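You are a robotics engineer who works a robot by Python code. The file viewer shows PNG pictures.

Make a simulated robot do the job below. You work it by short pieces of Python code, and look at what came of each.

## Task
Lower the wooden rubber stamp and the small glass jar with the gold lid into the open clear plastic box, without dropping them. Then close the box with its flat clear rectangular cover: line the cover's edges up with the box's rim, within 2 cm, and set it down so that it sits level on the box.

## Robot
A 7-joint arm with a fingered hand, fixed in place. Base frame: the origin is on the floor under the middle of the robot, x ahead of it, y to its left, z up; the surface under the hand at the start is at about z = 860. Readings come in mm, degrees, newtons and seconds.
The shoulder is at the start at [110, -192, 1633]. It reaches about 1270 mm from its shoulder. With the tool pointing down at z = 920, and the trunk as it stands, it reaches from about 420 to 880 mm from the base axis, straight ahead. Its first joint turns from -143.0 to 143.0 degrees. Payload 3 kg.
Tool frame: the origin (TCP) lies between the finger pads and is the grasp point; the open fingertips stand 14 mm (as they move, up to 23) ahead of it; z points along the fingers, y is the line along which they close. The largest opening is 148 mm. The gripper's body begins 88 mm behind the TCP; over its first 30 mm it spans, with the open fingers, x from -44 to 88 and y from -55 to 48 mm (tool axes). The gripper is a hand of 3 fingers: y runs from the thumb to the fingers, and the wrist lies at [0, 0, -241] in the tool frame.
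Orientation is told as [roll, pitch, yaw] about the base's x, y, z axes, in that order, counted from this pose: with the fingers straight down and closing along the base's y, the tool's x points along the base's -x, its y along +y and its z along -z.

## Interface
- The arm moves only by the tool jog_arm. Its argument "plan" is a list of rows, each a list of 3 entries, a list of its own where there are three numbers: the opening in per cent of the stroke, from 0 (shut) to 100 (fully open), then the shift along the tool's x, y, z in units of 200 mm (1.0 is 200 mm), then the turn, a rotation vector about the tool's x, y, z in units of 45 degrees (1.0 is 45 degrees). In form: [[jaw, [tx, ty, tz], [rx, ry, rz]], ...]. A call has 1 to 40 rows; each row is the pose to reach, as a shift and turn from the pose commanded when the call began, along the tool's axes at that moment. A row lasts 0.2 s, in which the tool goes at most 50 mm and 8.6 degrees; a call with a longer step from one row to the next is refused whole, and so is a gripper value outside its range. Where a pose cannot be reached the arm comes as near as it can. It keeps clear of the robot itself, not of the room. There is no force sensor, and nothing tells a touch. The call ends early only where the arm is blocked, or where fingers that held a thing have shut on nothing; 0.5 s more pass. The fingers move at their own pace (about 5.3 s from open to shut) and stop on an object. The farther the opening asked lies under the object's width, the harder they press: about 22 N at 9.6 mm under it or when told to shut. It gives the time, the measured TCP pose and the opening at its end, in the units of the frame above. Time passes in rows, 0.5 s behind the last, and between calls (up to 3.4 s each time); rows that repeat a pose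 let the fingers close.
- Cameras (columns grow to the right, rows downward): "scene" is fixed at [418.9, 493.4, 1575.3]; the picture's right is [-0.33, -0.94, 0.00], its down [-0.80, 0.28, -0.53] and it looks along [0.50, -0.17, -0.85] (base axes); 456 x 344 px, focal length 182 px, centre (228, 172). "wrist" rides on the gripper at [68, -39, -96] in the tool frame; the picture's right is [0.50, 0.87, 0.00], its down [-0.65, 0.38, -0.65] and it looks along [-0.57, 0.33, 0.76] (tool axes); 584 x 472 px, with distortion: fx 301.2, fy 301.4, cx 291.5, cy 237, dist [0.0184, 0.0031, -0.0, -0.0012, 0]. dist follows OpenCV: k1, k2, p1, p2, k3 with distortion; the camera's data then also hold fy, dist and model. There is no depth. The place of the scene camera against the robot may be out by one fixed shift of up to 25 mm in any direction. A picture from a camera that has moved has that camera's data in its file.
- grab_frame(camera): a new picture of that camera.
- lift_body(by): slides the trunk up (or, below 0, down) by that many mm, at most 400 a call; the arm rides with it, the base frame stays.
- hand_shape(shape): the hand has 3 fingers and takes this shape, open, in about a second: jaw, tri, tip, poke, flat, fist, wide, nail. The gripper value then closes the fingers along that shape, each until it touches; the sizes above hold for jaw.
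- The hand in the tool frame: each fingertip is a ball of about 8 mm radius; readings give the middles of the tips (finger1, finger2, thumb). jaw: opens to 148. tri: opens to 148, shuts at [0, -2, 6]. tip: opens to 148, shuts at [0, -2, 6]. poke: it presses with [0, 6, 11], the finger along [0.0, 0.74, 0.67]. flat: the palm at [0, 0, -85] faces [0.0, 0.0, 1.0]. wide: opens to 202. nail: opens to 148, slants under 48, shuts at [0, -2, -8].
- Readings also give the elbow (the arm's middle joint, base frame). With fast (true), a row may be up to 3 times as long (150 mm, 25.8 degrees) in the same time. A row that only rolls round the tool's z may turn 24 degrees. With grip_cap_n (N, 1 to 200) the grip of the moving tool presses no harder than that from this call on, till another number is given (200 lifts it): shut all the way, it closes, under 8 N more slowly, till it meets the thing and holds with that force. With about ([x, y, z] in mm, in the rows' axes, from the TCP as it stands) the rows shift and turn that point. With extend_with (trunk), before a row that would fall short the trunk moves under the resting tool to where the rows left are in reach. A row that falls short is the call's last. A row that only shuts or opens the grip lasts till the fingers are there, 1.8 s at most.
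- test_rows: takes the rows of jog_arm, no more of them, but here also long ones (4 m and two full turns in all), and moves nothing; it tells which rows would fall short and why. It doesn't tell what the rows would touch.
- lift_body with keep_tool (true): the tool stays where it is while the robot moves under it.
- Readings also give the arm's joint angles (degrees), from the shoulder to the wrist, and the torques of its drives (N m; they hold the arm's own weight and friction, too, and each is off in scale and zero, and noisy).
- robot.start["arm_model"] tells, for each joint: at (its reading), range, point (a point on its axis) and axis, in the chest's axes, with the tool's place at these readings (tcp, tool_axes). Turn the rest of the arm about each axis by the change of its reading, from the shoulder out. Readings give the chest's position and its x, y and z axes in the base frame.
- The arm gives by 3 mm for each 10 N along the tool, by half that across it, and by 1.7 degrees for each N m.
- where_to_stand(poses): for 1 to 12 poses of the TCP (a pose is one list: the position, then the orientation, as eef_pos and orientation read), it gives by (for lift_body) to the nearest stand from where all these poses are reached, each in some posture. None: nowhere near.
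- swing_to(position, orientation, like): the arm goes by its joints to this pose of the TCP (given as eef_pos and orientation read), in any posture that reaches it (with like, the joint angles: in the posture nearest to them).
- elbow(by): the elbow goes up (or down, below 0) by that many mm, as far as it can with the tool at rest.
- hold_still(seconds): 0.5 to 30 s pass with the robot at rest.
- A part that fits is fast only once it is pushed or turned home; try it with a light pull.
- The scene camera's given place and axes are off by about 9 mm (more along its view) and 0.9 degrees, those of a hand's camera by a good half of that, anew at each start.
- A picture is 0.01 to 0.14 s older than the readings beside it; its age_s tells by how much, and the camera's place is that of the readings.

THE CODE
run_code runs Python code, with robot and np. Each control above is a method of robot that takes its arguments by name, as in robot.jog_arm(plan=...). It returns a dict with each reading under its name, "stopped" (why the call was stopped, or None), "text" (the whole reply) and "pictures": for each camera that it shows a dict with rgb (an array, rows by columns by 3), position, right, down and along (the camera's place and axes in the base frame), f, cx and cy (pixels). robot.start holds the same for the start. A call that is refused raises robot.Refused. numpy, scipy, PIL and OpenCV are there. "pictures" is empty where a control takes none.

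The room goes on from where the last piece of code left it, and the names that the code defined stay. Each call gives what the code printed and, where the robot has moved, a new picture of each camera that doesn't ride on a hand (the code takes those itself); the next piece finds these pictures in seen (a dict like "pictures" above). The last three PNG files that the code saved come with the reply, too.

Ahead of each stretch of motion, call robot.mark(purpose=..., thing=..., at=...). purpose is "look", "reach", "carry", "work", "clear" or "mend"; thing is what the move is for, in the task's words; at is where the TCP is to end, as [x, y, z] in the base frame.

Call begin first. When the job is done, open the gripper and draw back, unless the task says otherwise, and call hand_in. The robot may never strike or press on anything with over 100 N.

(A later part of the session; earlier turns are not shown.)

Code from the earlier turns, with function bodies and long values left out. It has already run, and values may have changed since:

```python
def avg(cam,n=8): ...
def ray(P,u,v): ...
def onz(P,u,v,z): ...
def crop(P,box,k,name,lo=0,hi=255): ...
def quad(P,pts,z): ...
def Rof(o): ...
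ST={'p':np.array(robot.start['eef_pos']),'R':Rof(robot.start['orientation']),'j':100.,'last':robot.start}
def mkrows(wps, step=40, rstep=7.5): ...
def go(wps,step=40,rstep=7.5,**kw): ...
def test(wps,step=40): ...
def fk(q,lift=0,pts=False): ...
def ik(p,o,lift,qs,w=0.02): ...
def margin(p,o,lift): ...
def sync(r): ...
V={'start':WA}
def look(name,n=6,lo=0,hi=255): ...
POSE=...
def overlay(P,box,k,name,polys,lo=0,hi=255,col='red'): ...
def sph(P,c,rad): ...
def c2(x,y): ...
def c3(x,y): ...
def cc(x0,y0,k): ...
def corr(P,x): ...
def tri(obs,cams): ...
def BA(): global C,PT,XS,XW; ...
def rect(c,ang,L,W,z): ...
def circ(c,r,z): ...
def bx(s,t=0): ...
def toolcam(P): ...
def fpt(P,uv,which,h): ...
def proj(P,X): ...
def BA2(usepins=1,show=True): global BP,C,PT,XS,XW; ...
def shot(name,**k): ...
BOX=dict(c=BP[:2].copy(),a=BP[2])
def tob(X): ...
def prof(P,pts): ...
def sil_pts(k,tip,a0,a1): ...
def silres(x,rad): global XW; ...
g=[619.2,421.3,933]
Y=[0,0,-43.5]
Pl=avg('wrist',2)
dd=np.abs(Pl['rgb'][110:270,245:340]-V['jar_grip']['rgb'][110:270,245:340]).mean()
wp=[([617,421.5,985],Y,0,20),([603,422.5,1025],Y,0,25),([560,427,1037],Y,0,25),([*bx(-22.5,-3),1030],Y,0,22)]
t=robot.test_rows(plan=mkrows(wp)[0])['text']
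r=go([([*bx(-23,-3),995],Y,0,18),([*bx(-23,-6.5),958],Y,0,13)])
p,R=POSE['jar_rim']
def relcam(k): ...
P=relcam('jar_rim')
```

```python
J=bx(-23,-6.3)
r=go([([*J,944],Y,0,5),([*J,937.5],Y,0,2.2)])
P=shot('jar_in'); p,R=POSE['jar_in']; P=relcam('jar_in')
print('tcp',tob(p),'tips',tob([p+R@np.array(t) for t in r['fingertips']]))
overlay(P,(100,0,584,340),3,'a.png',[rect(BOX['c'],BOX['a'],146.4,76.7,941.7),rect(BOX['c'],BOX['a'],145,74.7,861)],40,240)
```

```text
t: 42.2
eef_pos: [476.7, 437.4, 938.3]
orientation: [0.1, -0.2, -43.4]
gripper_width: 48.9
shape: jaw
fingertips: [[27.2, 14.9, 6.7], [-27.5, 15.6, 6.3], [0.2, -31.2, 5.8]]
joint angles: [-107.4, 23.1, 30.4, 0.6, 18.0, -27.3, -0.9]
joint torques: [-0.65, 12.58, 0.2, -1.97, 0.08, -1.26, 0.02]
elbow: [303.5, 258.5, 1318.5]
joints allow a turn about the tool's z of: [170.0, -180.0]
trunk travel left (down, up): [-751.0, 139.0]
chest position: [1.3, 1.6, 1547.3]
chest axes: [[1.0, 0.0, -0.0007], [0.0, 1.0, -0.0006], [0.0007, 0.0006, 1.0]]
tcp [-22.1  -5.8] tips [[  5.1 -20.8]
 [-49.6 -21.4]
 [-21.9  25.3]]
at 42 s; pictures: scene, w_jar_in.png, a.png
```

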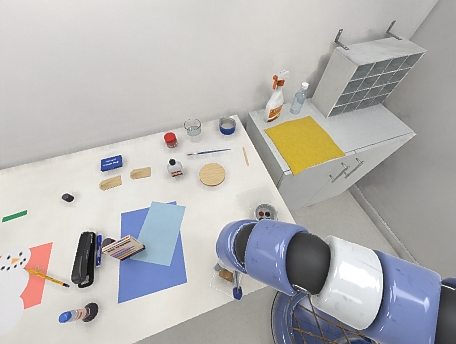

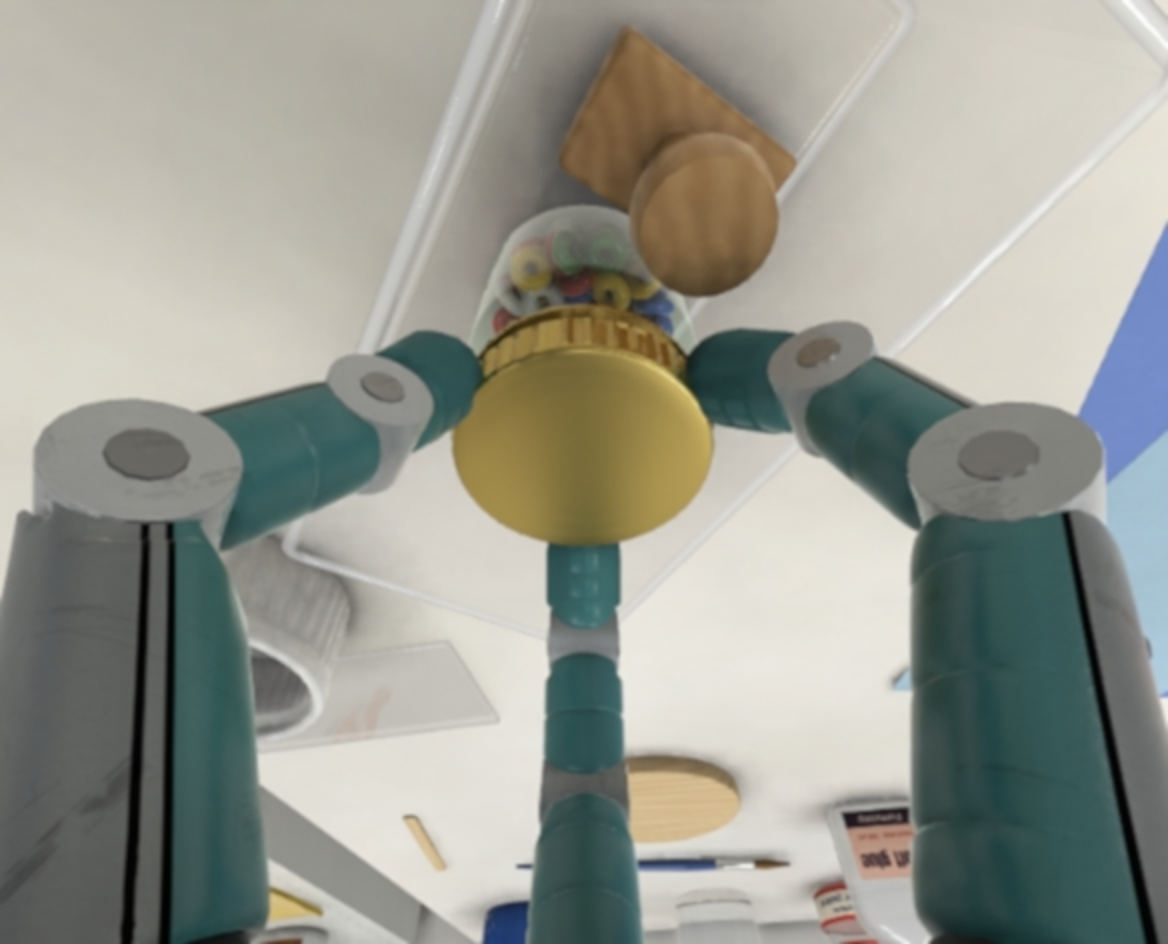

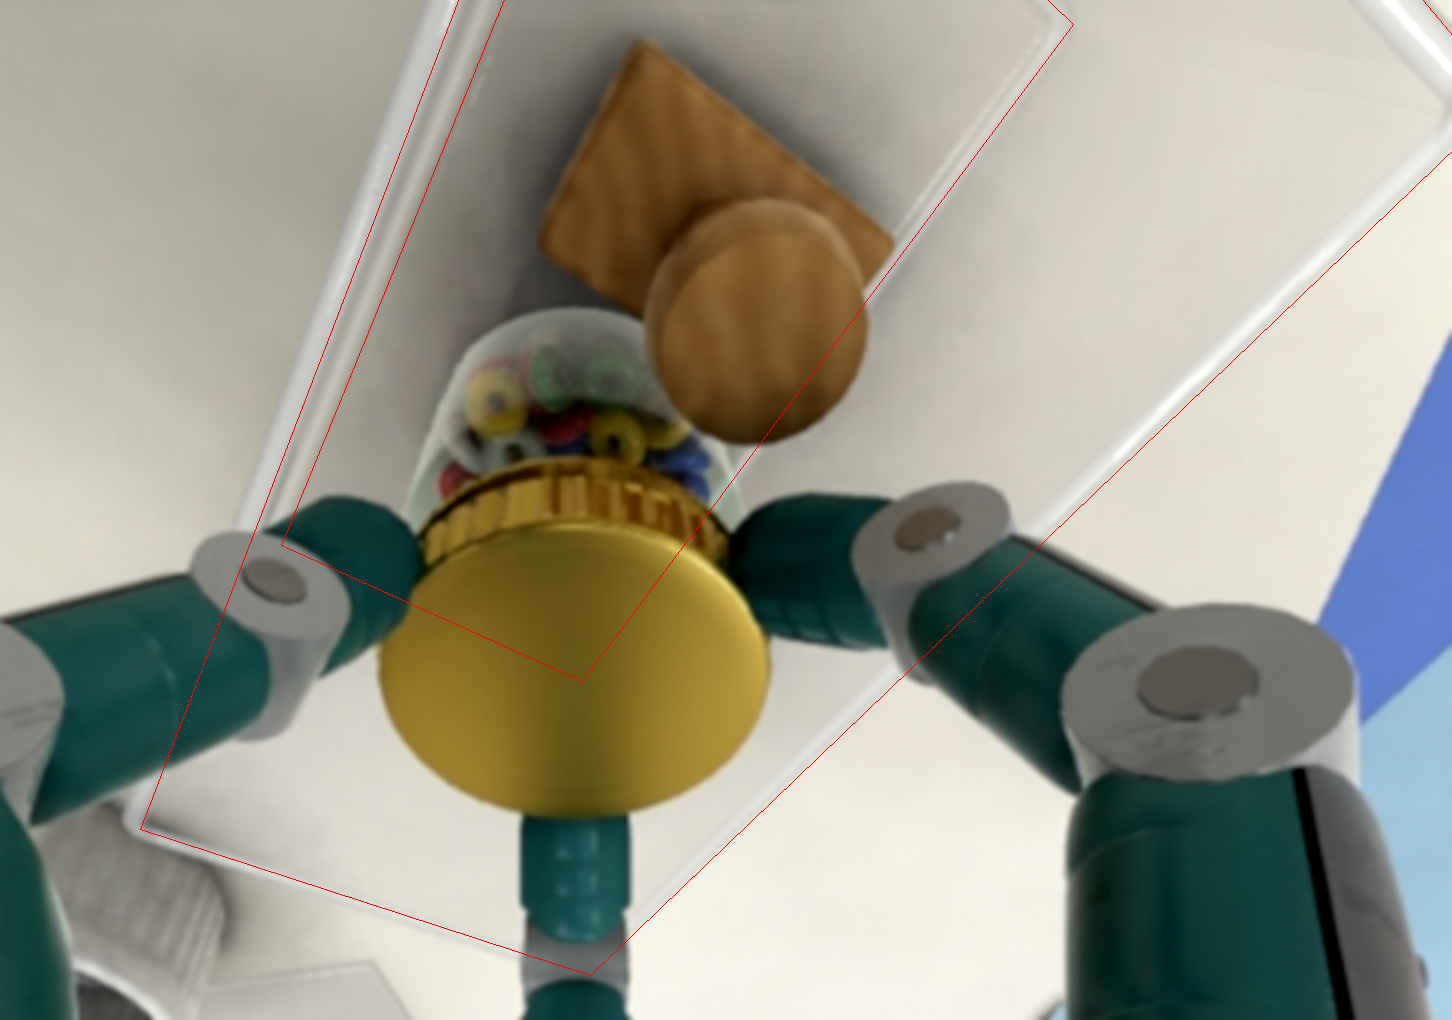

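```python
J=bx(-23,-7)
robot.mark(purpose='clear',thing='small glass jar with the gold lid',at=[*J.tolist(),975])
r=go([([*J,939],Y,36)])
P=shot('jar_rel'); p,R=POSE['jar_rel']; P=relcam('jar_rel')
print('tcp',tob(p),'tips',tob([p+R@np.array(t) for t in r['fingertips']]))
overlay(P,(100,0,584,340),3,'a.png',[rect(BOX['c'],BOX['a'],146.4,76.7,941.7),rect(BOX['c'],BOX['a'],145,74.7,861)],40,240)
```

```text
t: 42.9
eef_pos: [477.6, 438.1, 939.3]
orientation: [0.2, -0.2, -43.4]
gripper_width: 51.5
shape: jaw
fingertips: [[28.9, 16.0, 6.0], [-29.0, 16.2, 5.5], [0.4, -32.1, 4.5]]
joint angles: [-107.3, 23.1, 30.4, 0.6, 18.0, -27.4, -0.9]
joint torques: [-0.22, 13.77, 2.71, 3.41, 0.11, -0.26, 0.01]
elbow: [303.5, 258.5, 1318.5]
joints allow a turn about the tool's z of: [170.0, -180.0]
trunk travel left (down, up): [-751.0, 139.0]
chest position: [1.3, 1.6, 1547.2]
chest axes: [[1.0, 0.0, -0.0007], [0.0, 1.0, -0.0006], [0.0007, 0.0006, 1.0]]
tcp [-22.3  -7. ] tips [[  6.6 -23. ]
 [-51.3 -23.1]
 [-21.8  25.1]]
at 43 s; pictures: scene, w_jar_rel.png, a.png
```

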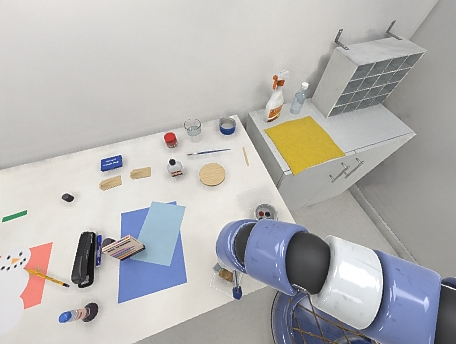

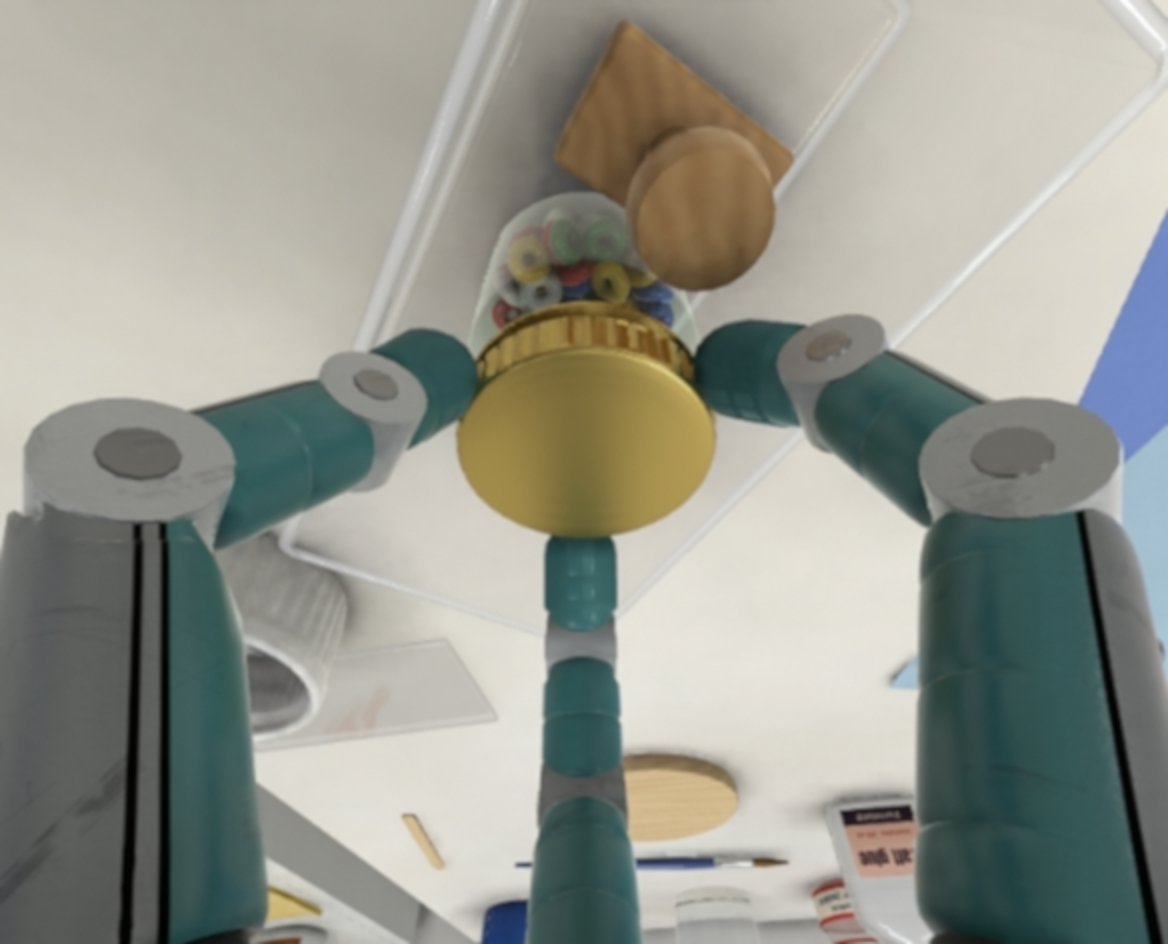

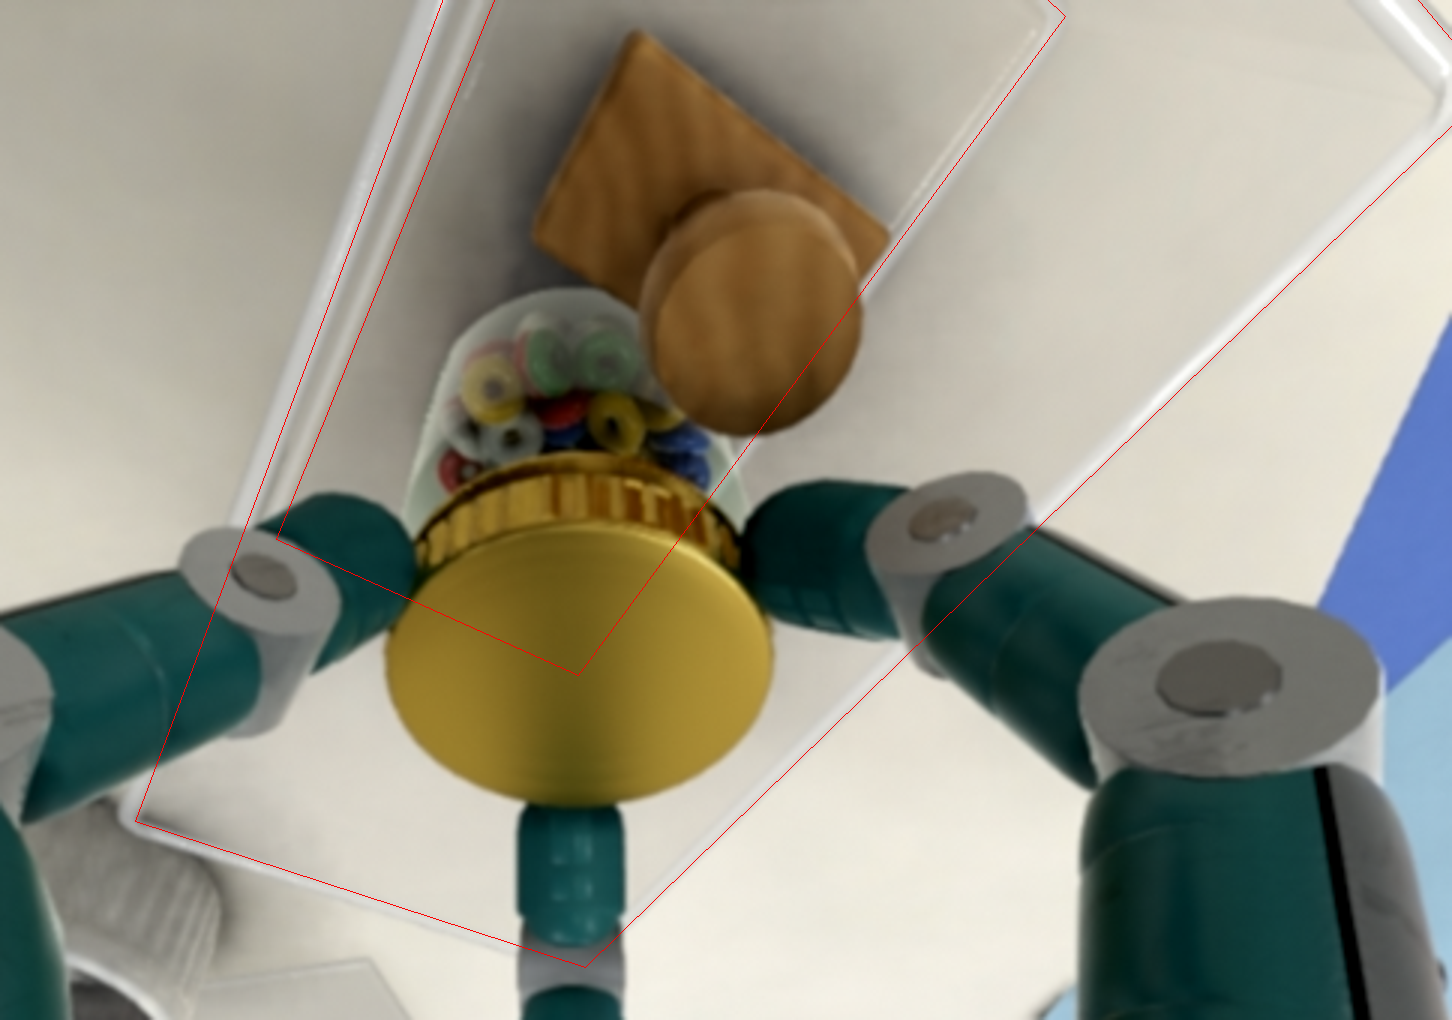

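```python
r=go([([*J,941.5],Y,36,1.3),([*J,945],Y,38.2,1.8)])
P=shot('jar_rel2'); p,R=POSE['jar_rel2']; P=relcam('jar_rel2')
print('tcp',tob(p),'tips',tob([p+R@np.array(t) for t in r['fingertips']]))
overlay(P,(100,0,584,340),3,'a.png',[rect(BOX['c'],BOX['a'],146.4,76.7,941.7),rect(BOX['c'],BOX['a'],145,74.7,861),circ(J,26,934),circ(J,27,864)],40,240)
```

```text
t: 45.4
eef_pos: [476.9, 437.0, 945.0]
orientation: [0.1, -0.2, -43.3]
gripper_width: 52.8
shape: jaw
fingertips: [[27.3, 15.7, 5.4], [-28.4, 15.3, 4.7], [0.3, -33.1, 5.4]]
joint angles: [-108.0, 23.2, 30.9, 0.6, 17.9, -27.6, -1.1]
joint torques: [-0.14, 15.16, 3.48, 3.52, -0.02, -0.02, 0.01]
elbow: [302.0, 258.1, 1320.1]
joints allow a turn about the tool's z of: [170.0, -180.0]
trunk travel left (down, up): [-751.0, 139.0]
chest position: [1.3, 1.6, 1547.2]
chest axes: [[1.0, 0.0, -0.0007], [0.0, 1.0, -0.0006], [0.0007, 0.0006, 1.0]]
tcp [-22.5  -5.7] tips [[  4.8 -21.4]
 [-50.9 -21. ]
 [-22.3  27.4]]
at 45 s; pictures: scene, w_jar_rel2.png, a.png
```

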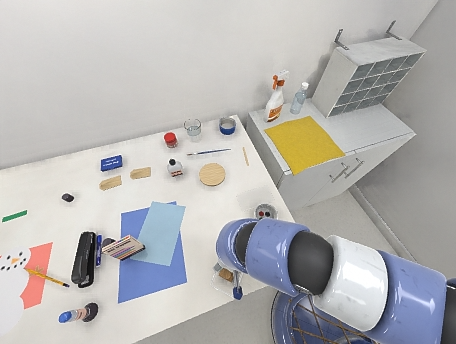

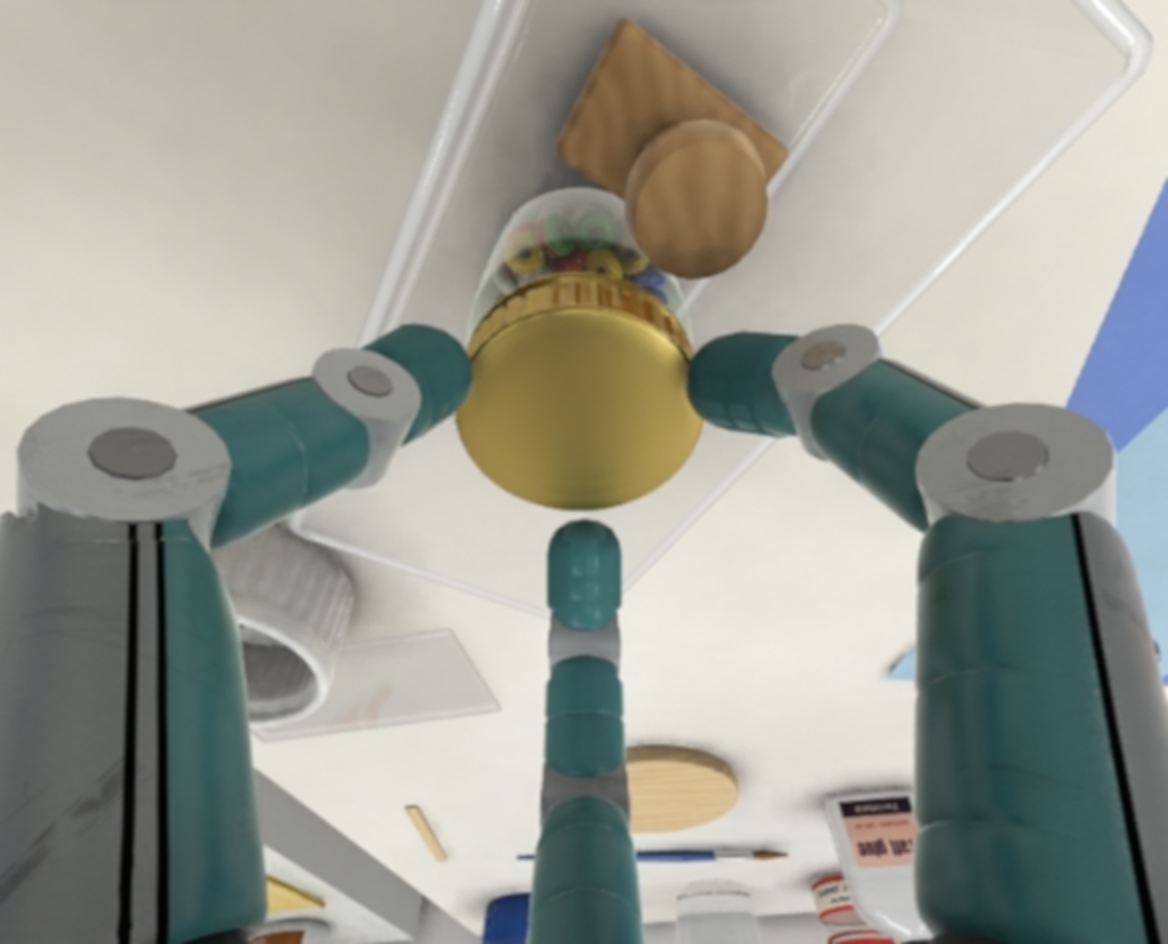

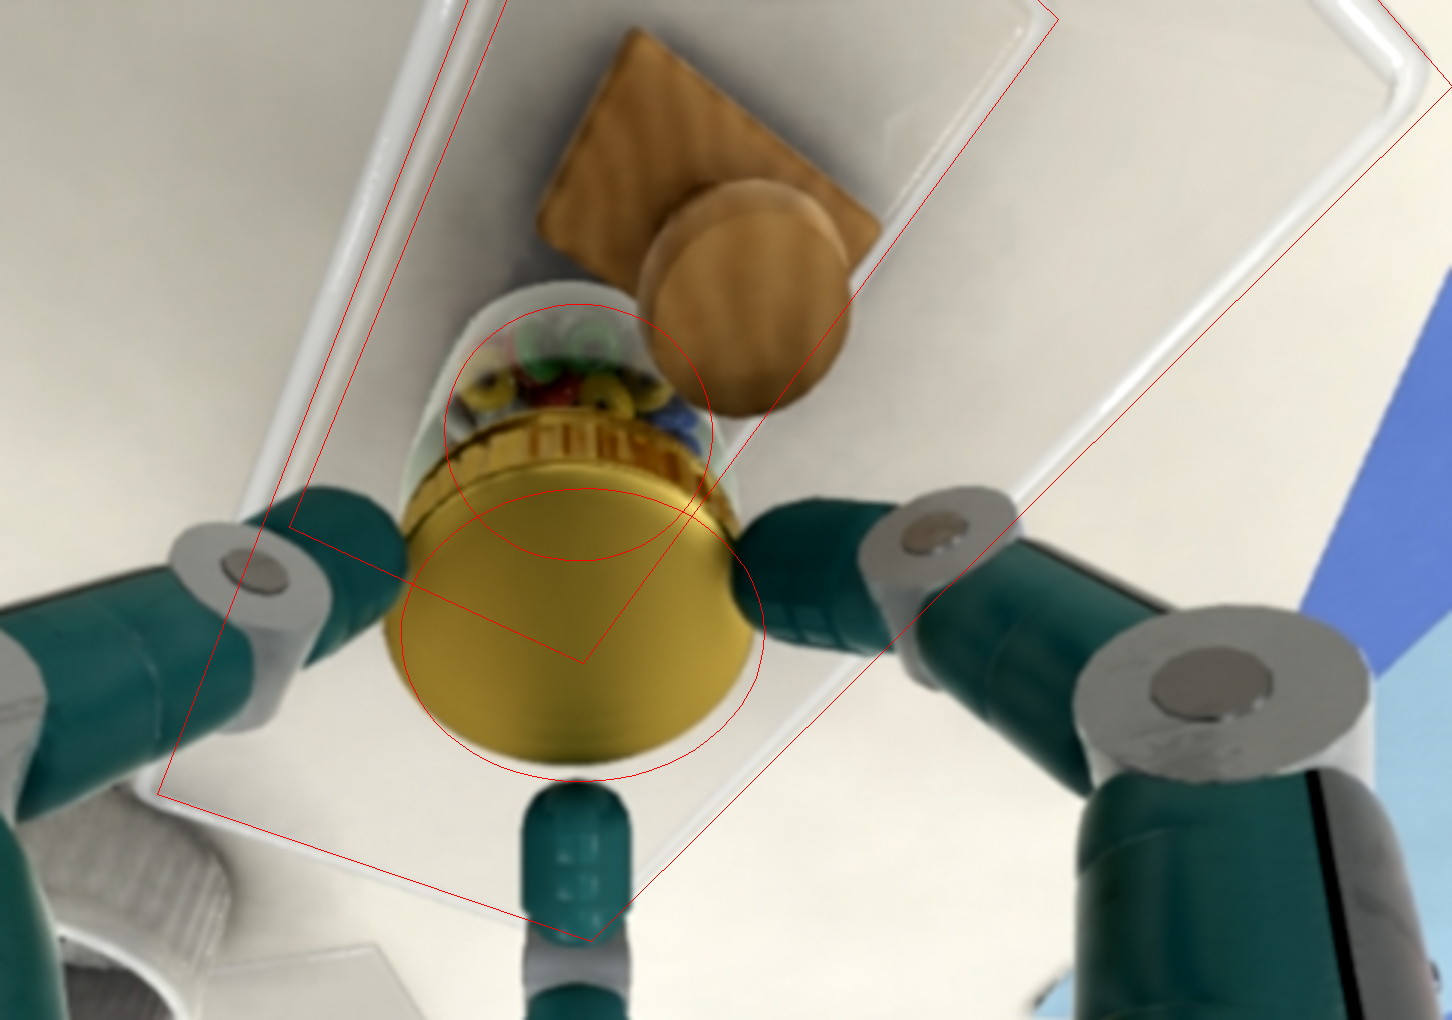

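```python
wp=[([*J,957],Y,40,6),([*(J+[3,-4]),980],[0,0,-30],47,12),([540,365,990],[0,0,15],65),([630,280,975],[0,0,67],83),([654.4,260.5,945],[0,0,90],86),([654.4,260.5,900],[0,0,90],86,15)]
print(len(mkrows(wp)[0])); test(wp)
cc_=bx(0,15.6)
def testlong(wps):
    rows=[]; rot=0
    for q,o,j in wps: rows.append([j,(ST['R'].T@(np.array(q)-ST['p'])/200).tolist(),[0,0,-(o[2]-YAW)/45]])
    print(robot.test_rows(plan=rows)['text'])
YAW=-43.5
for yy in (136.7,145):
    testlong([w[:3] for w in wp]+[([654,260,872],[0,0,90],50),([654,260,980],[0,0,90],50),([*cc_,980],[0,0,yy],50),([*cc_,950],[0,0,yy],50)])
crop(V['jar_rel2'],(110,300,270,380),8,'a.png',150,235)
crop(V['jar_grip'],(110,235,230,305),10,'b.png',150,235)
```

```text
24
every row is in reach
fingertips at the last pose, as now bent (base frame): [[638.0, 232.0, 896.0], [638.0, 288.0, 895.0], [688.0, 261.0, 895.0]]
every row is in reach
fingertips at the last pose, as now bent (base frame): [[454.0, 405.0, 945.0], [414.0, 444.0, 945.0], [468.0, 461.0, 944.0]]
every row is in reach
fingertips at the last pose, as now bent (base frame): [[459.0, 407.0, 945.0], [413.0, 439.0, 945.0], [464.0, 464.0, 944.0]]
at 45 s; pictures: scene, a.png, b.png
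```

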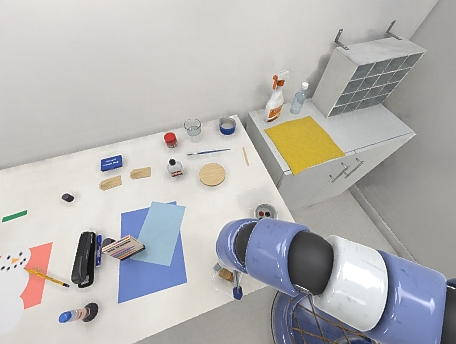

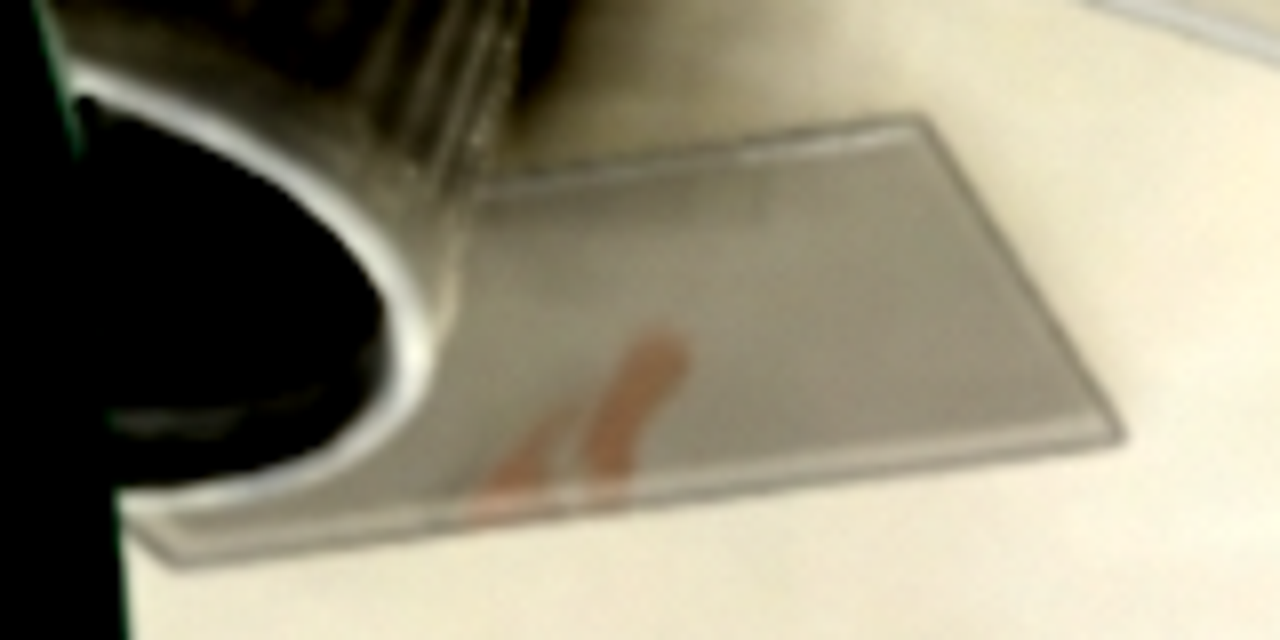

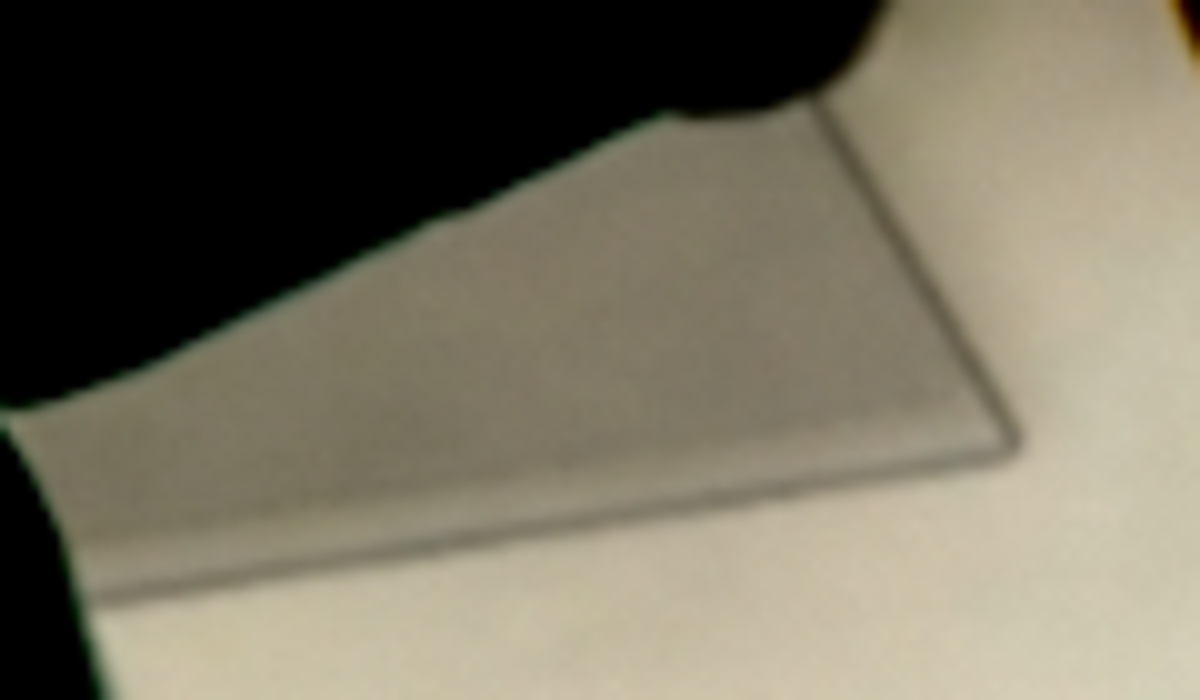

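```python
robot.mark(purpose='reach',thing='flat clear rectangular cover',at=[654.4,260.5,873])
wp[-1]=([654.4,260.5,895],[0,0,90],86,15)
r=go(wp); P=shot('cov_hi'); p,R=POSE['cov_hi']
overlay(P,(0,60,584,400),2,'a.png',[rect((670,260.5),89.9,150,79,864.3)]+[circ(p+R@np.array(t),8,864) for t in r['fingertips']],120,240)
print(np.array([p+R@np.array(t) for t in r['fingertips']]))
```

```text
t: 51.7
eef_pos: [654.3, 259.7, 895.8]
orientation: [-0.1, 0.3, 90.3]
gripper_width: 127.4
shape: jaw
fingertips: [[61.8, 36.4, 5.5], [-62.4, 35.8, 5.8], [0.5, -72.0, 6.0]]
joint angles: [-74.5, 14.6, 24.7, 11.2, 33.4, -32.9, -138.9]
joint torques: [-0.83, 17.95, 5.68, 4.63, -0.11, -0.1, -0.09]
elbow: [454.6, 90.3, 1216.0]
joints allow a turn about the tool's z of: [330.0, -30.0]
trunk travel left (down, up): [-751.0, 139.0]
chest position: [1.6, 0.1, 1547.3]
chest axes: [[1.0, 0.0, -0.0015], [0.0, 1.0, 0.0], [0.0015, 0.0, 1.0]]
[[618.2 197.7 890.6]
 [618.2 321.9 889.6]
 [726.3 259.5 889.9]]
at 52 s; pictures: scene, w_cov_hi.png, a.png
```

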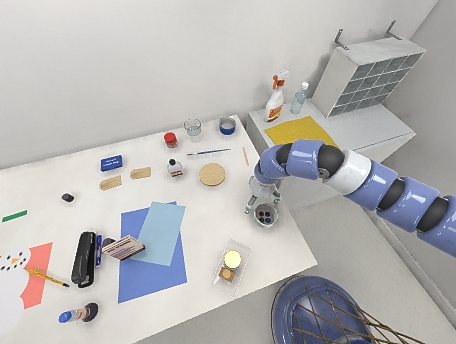

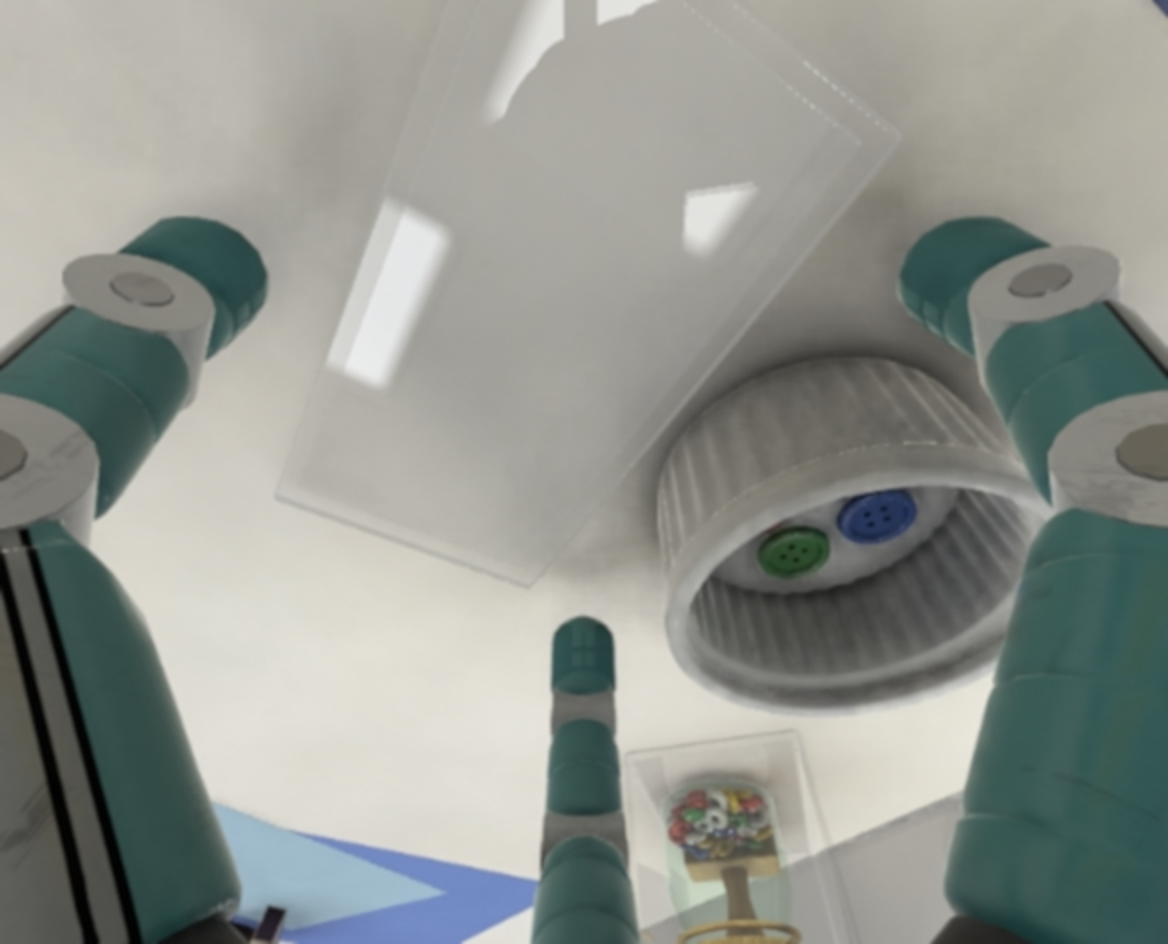

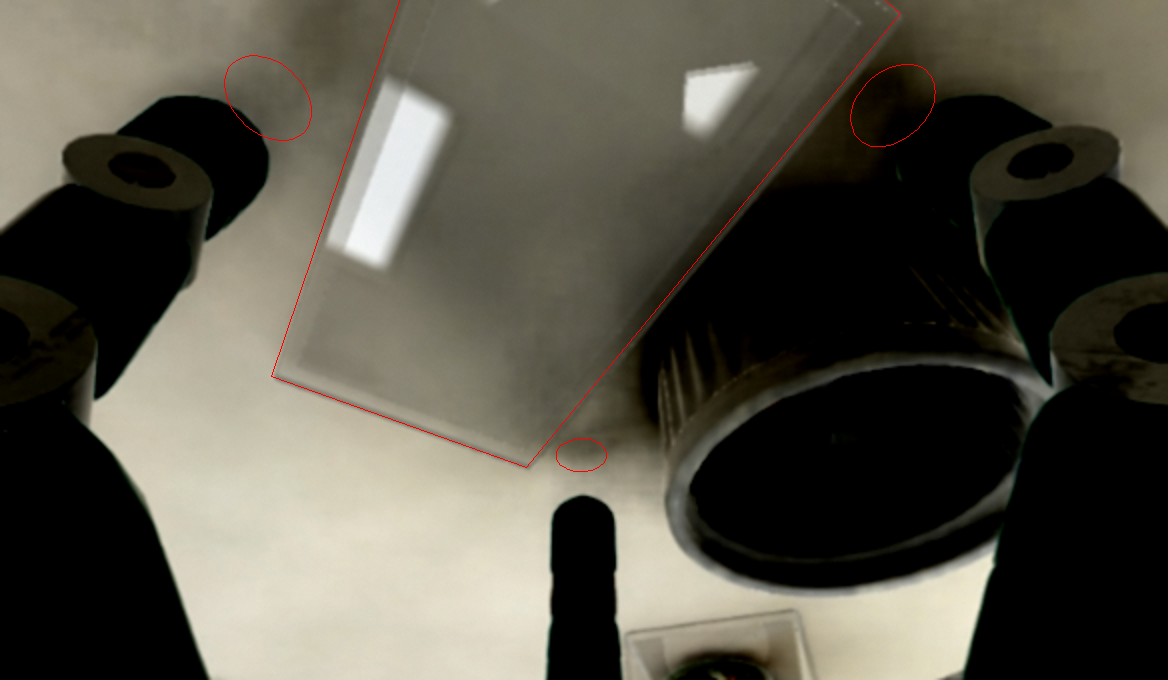

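```python
crop(P,(340,0,480,130),8,'b.png',135,200)
print([onz(P,*c2(*q),864.3) for q in ((903,134),(530,588),(275,496),(445,3))],[onz(P,*c2(*q),861) for q in ((861,142),(344,372))])
G=np.array([654.0,260.5]); Y9=[0,0,90]
r=go([([*G,880],Y9,84.5,8),([*G,873.2],Y9,83,2.3)])
P=shot('cov_lo'); p,R=POSE['cov_lo']
print(np.array([p+R@np.array(t) for t in r['fingertips']]))
```

```text
[array([629.9, 185.4, 864.3]), array([629.7, 335.1, 864.3]), array([708.9, 334.6, 864.3]), array([709. , 210.2, 864.3])] [array([634., 190., 861.]), array([704.2, 288.5, 861. ])]
t: 53.1
eef_pos: [653.3, 261.1, 874.4]
orientation: [-0.1, 0.2, 90.3]
gripper_width: 120.7
shape: jaw
fingertips: [[60.2, 34.9, 6.0], [-60.1, 34.4, 5.9], [0.4, -69.7, 6.4]]
joint angles: [-74.1, 14.8, 23.5, 10.3, 31.4, -31.8, -139.8]
joint torques: [-0.7, 18.61, 5.21, 3.69, 0.06, -0.11, 0.11]
elbow: [454.4, 95.0, 1205.4]
joints allow a turn about the tool's z of: [320.0, -30.0]
trunk travel left (down, up): [-751.0, 139.0]
chest position: [1.6, 0.1, 1547.3]
chest axes: [[1.0, 0.0, -0.0014], [0.0, 1.0, 0.0], [0.0014, 0.0, 1.0]]
[[618.7 200.7 868.5]
 [618.6 321.  868.2]
 [723.  261.  868.1]]
at 53 s; pictures: scene, b.png, w_cov_lo.png
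```

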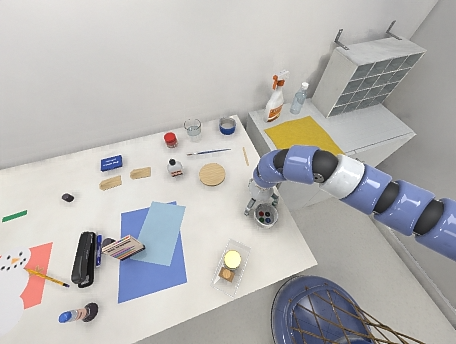

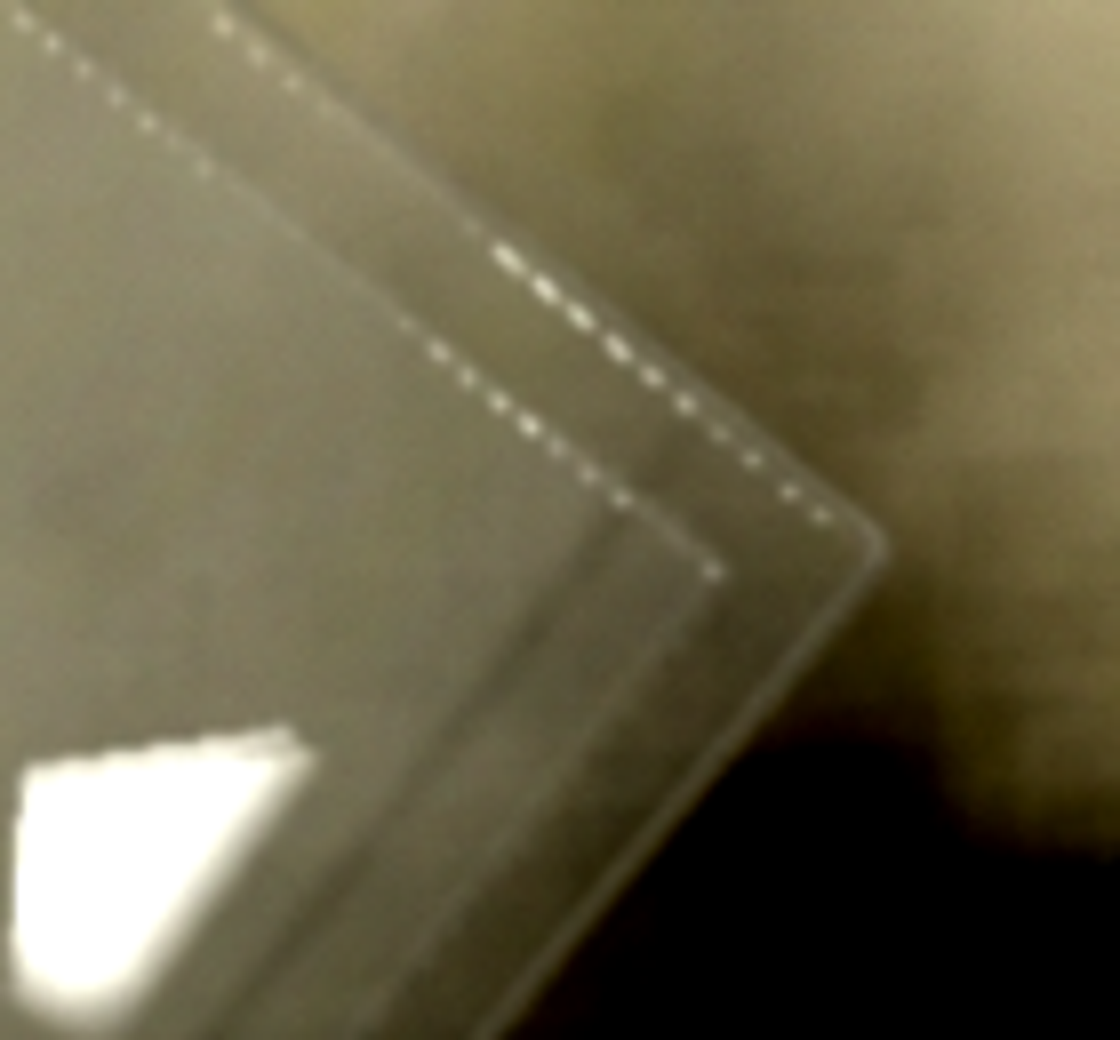

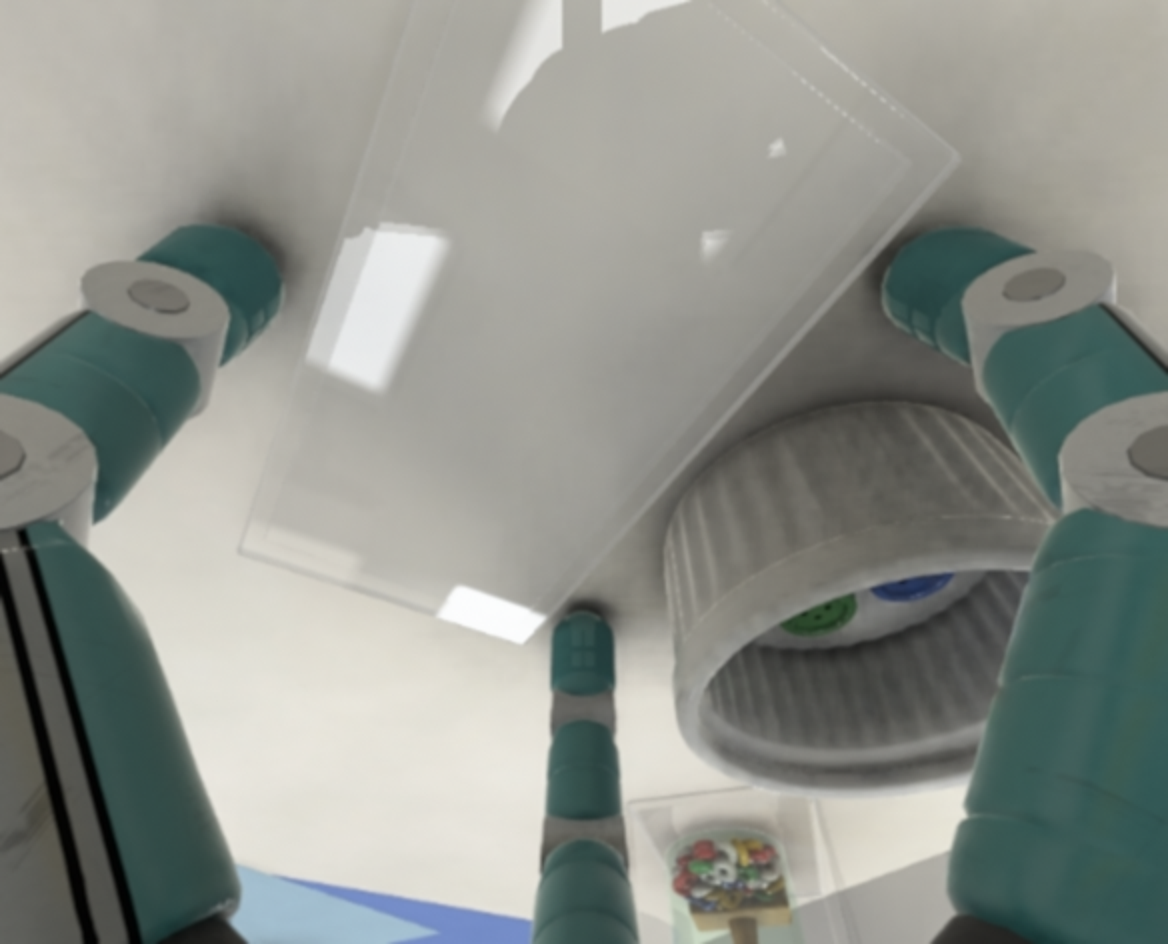

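```python
z=873.2
for i in range(3):
    z-=1.4
    r=go([([*G,z],Y9,83)]); tq=r['joint torques']
    if tq[3]<2.0 or tq[1]<14.5: break
print(z)
P=shot('cov_lo2')
```

```text
t: 53.7
eef_pos: [654.5, 260.6, 873.3]
orientation: [0.0, 0.1, 90.2]
gripper_width: 120.6
shape: jaw
fingertips: [[59.6, 35.5, 6.1], [-60.5, 35.5, 4.8], [0.4, -69.7, 6.4]]
joint angles: [-74.0, 14.9, 23.4, 10.2, 31.3, -31.7, -140.1]
joint torques: [0.72, 11.77, 4.49, 2.51, -0.23, 0.01, 0.12]
elbow: [452.3, 98.2, 1204.6]
joints allow a turn about the tool's z of: [330.0, -30.0]
trunk travel left (down, up): [-751.0, 139.0]
chest position: [1.3, -0.1, 1547.4]
chest axes: [[1.0, 0.0, -0.0012], [0.0, 1.0, 0.0001], [0.0012, -0.0001, 1.0]]
871.8000000000001
at 54 s; pictures: scene, w_cov_lo2.png
```

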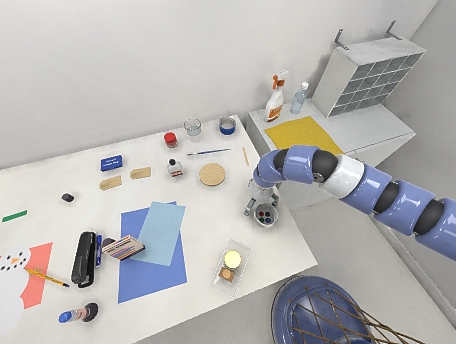

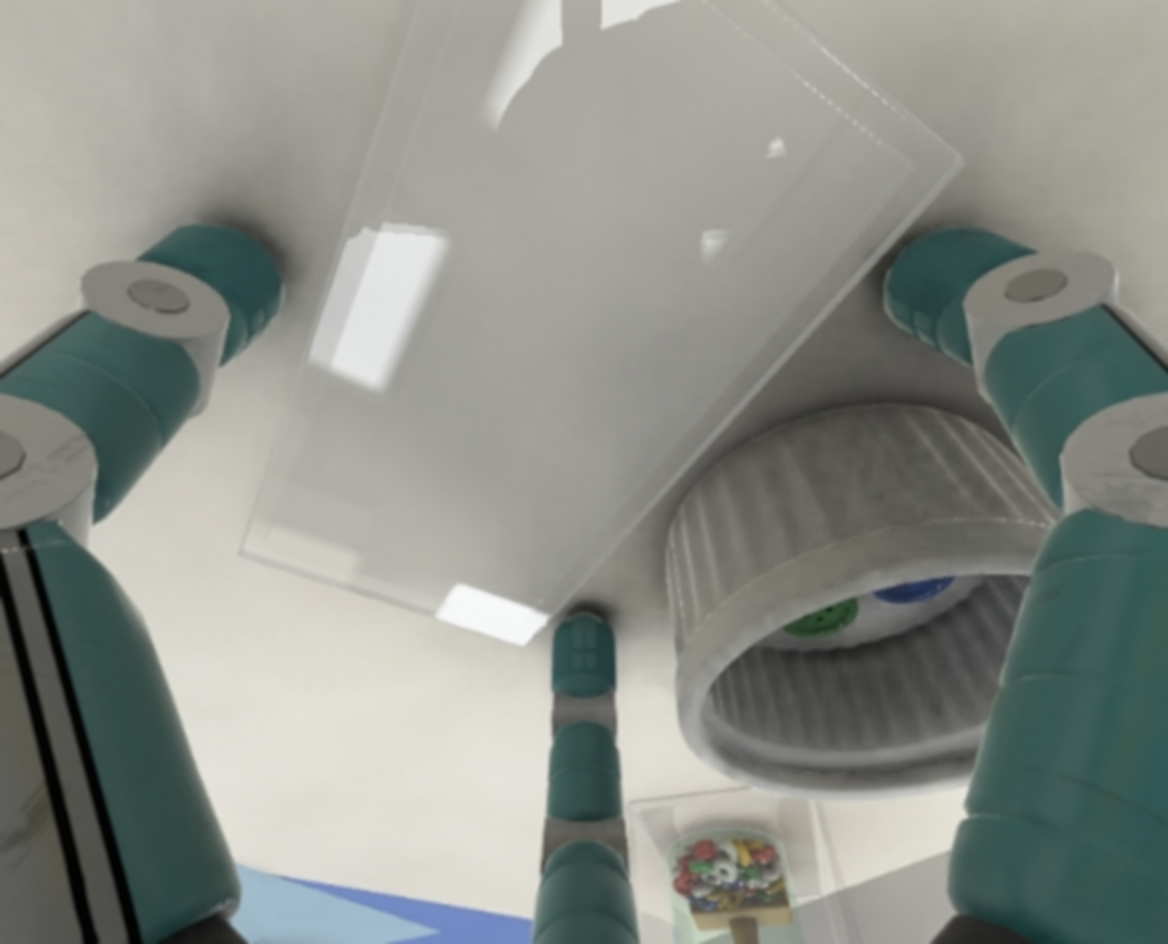

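```python
r=go([([*G,871.8],Y9,62)],grip_cap_n=5)
P=shot('cov_grip'); p,R=POSE['cov_grip']
print(np.array([p+R@np.array(t) for t in r['fingertips']]))
```

```text
t: 55.3
eef_pos: [655.1, 259.8, 874.3]
orientation: [0.1, 0.1, 90.1]
gripper_width: 98.6
shape: jaw
fingertips: [[46.9, 28.8, 6.0], [-47.8, 28.6, 6.4], [0.7, -62.1, 6.1]]
joint angles: [-73.9, 15.0, 23.4, 10.1, 31.1, -31.7, -140.3]
joint torques: [0.12, 7.56, 2.73, -4.38, -0.33, -0.8, 0.0]
elbow: [458.3, 92.3, 1207.4]
joints allow a turn about the tool's z of: [330.0, -30.0]
trunk travel left (down, up): [-751.0, 139.0]
chest position: [1.8, 0.7, 1548.1]
chest axes: [[1.0, 0.0, -0.001], [0.0, 1.0, 0.0001], [0.001, -0.0001, 1.0]]
[[626.4 212.8 868.4]
 [626.4 307.5 867.9]
 [717.2 259.2 868.1]]
at 55 s; pictures: scene, w_cov_grip.png
```

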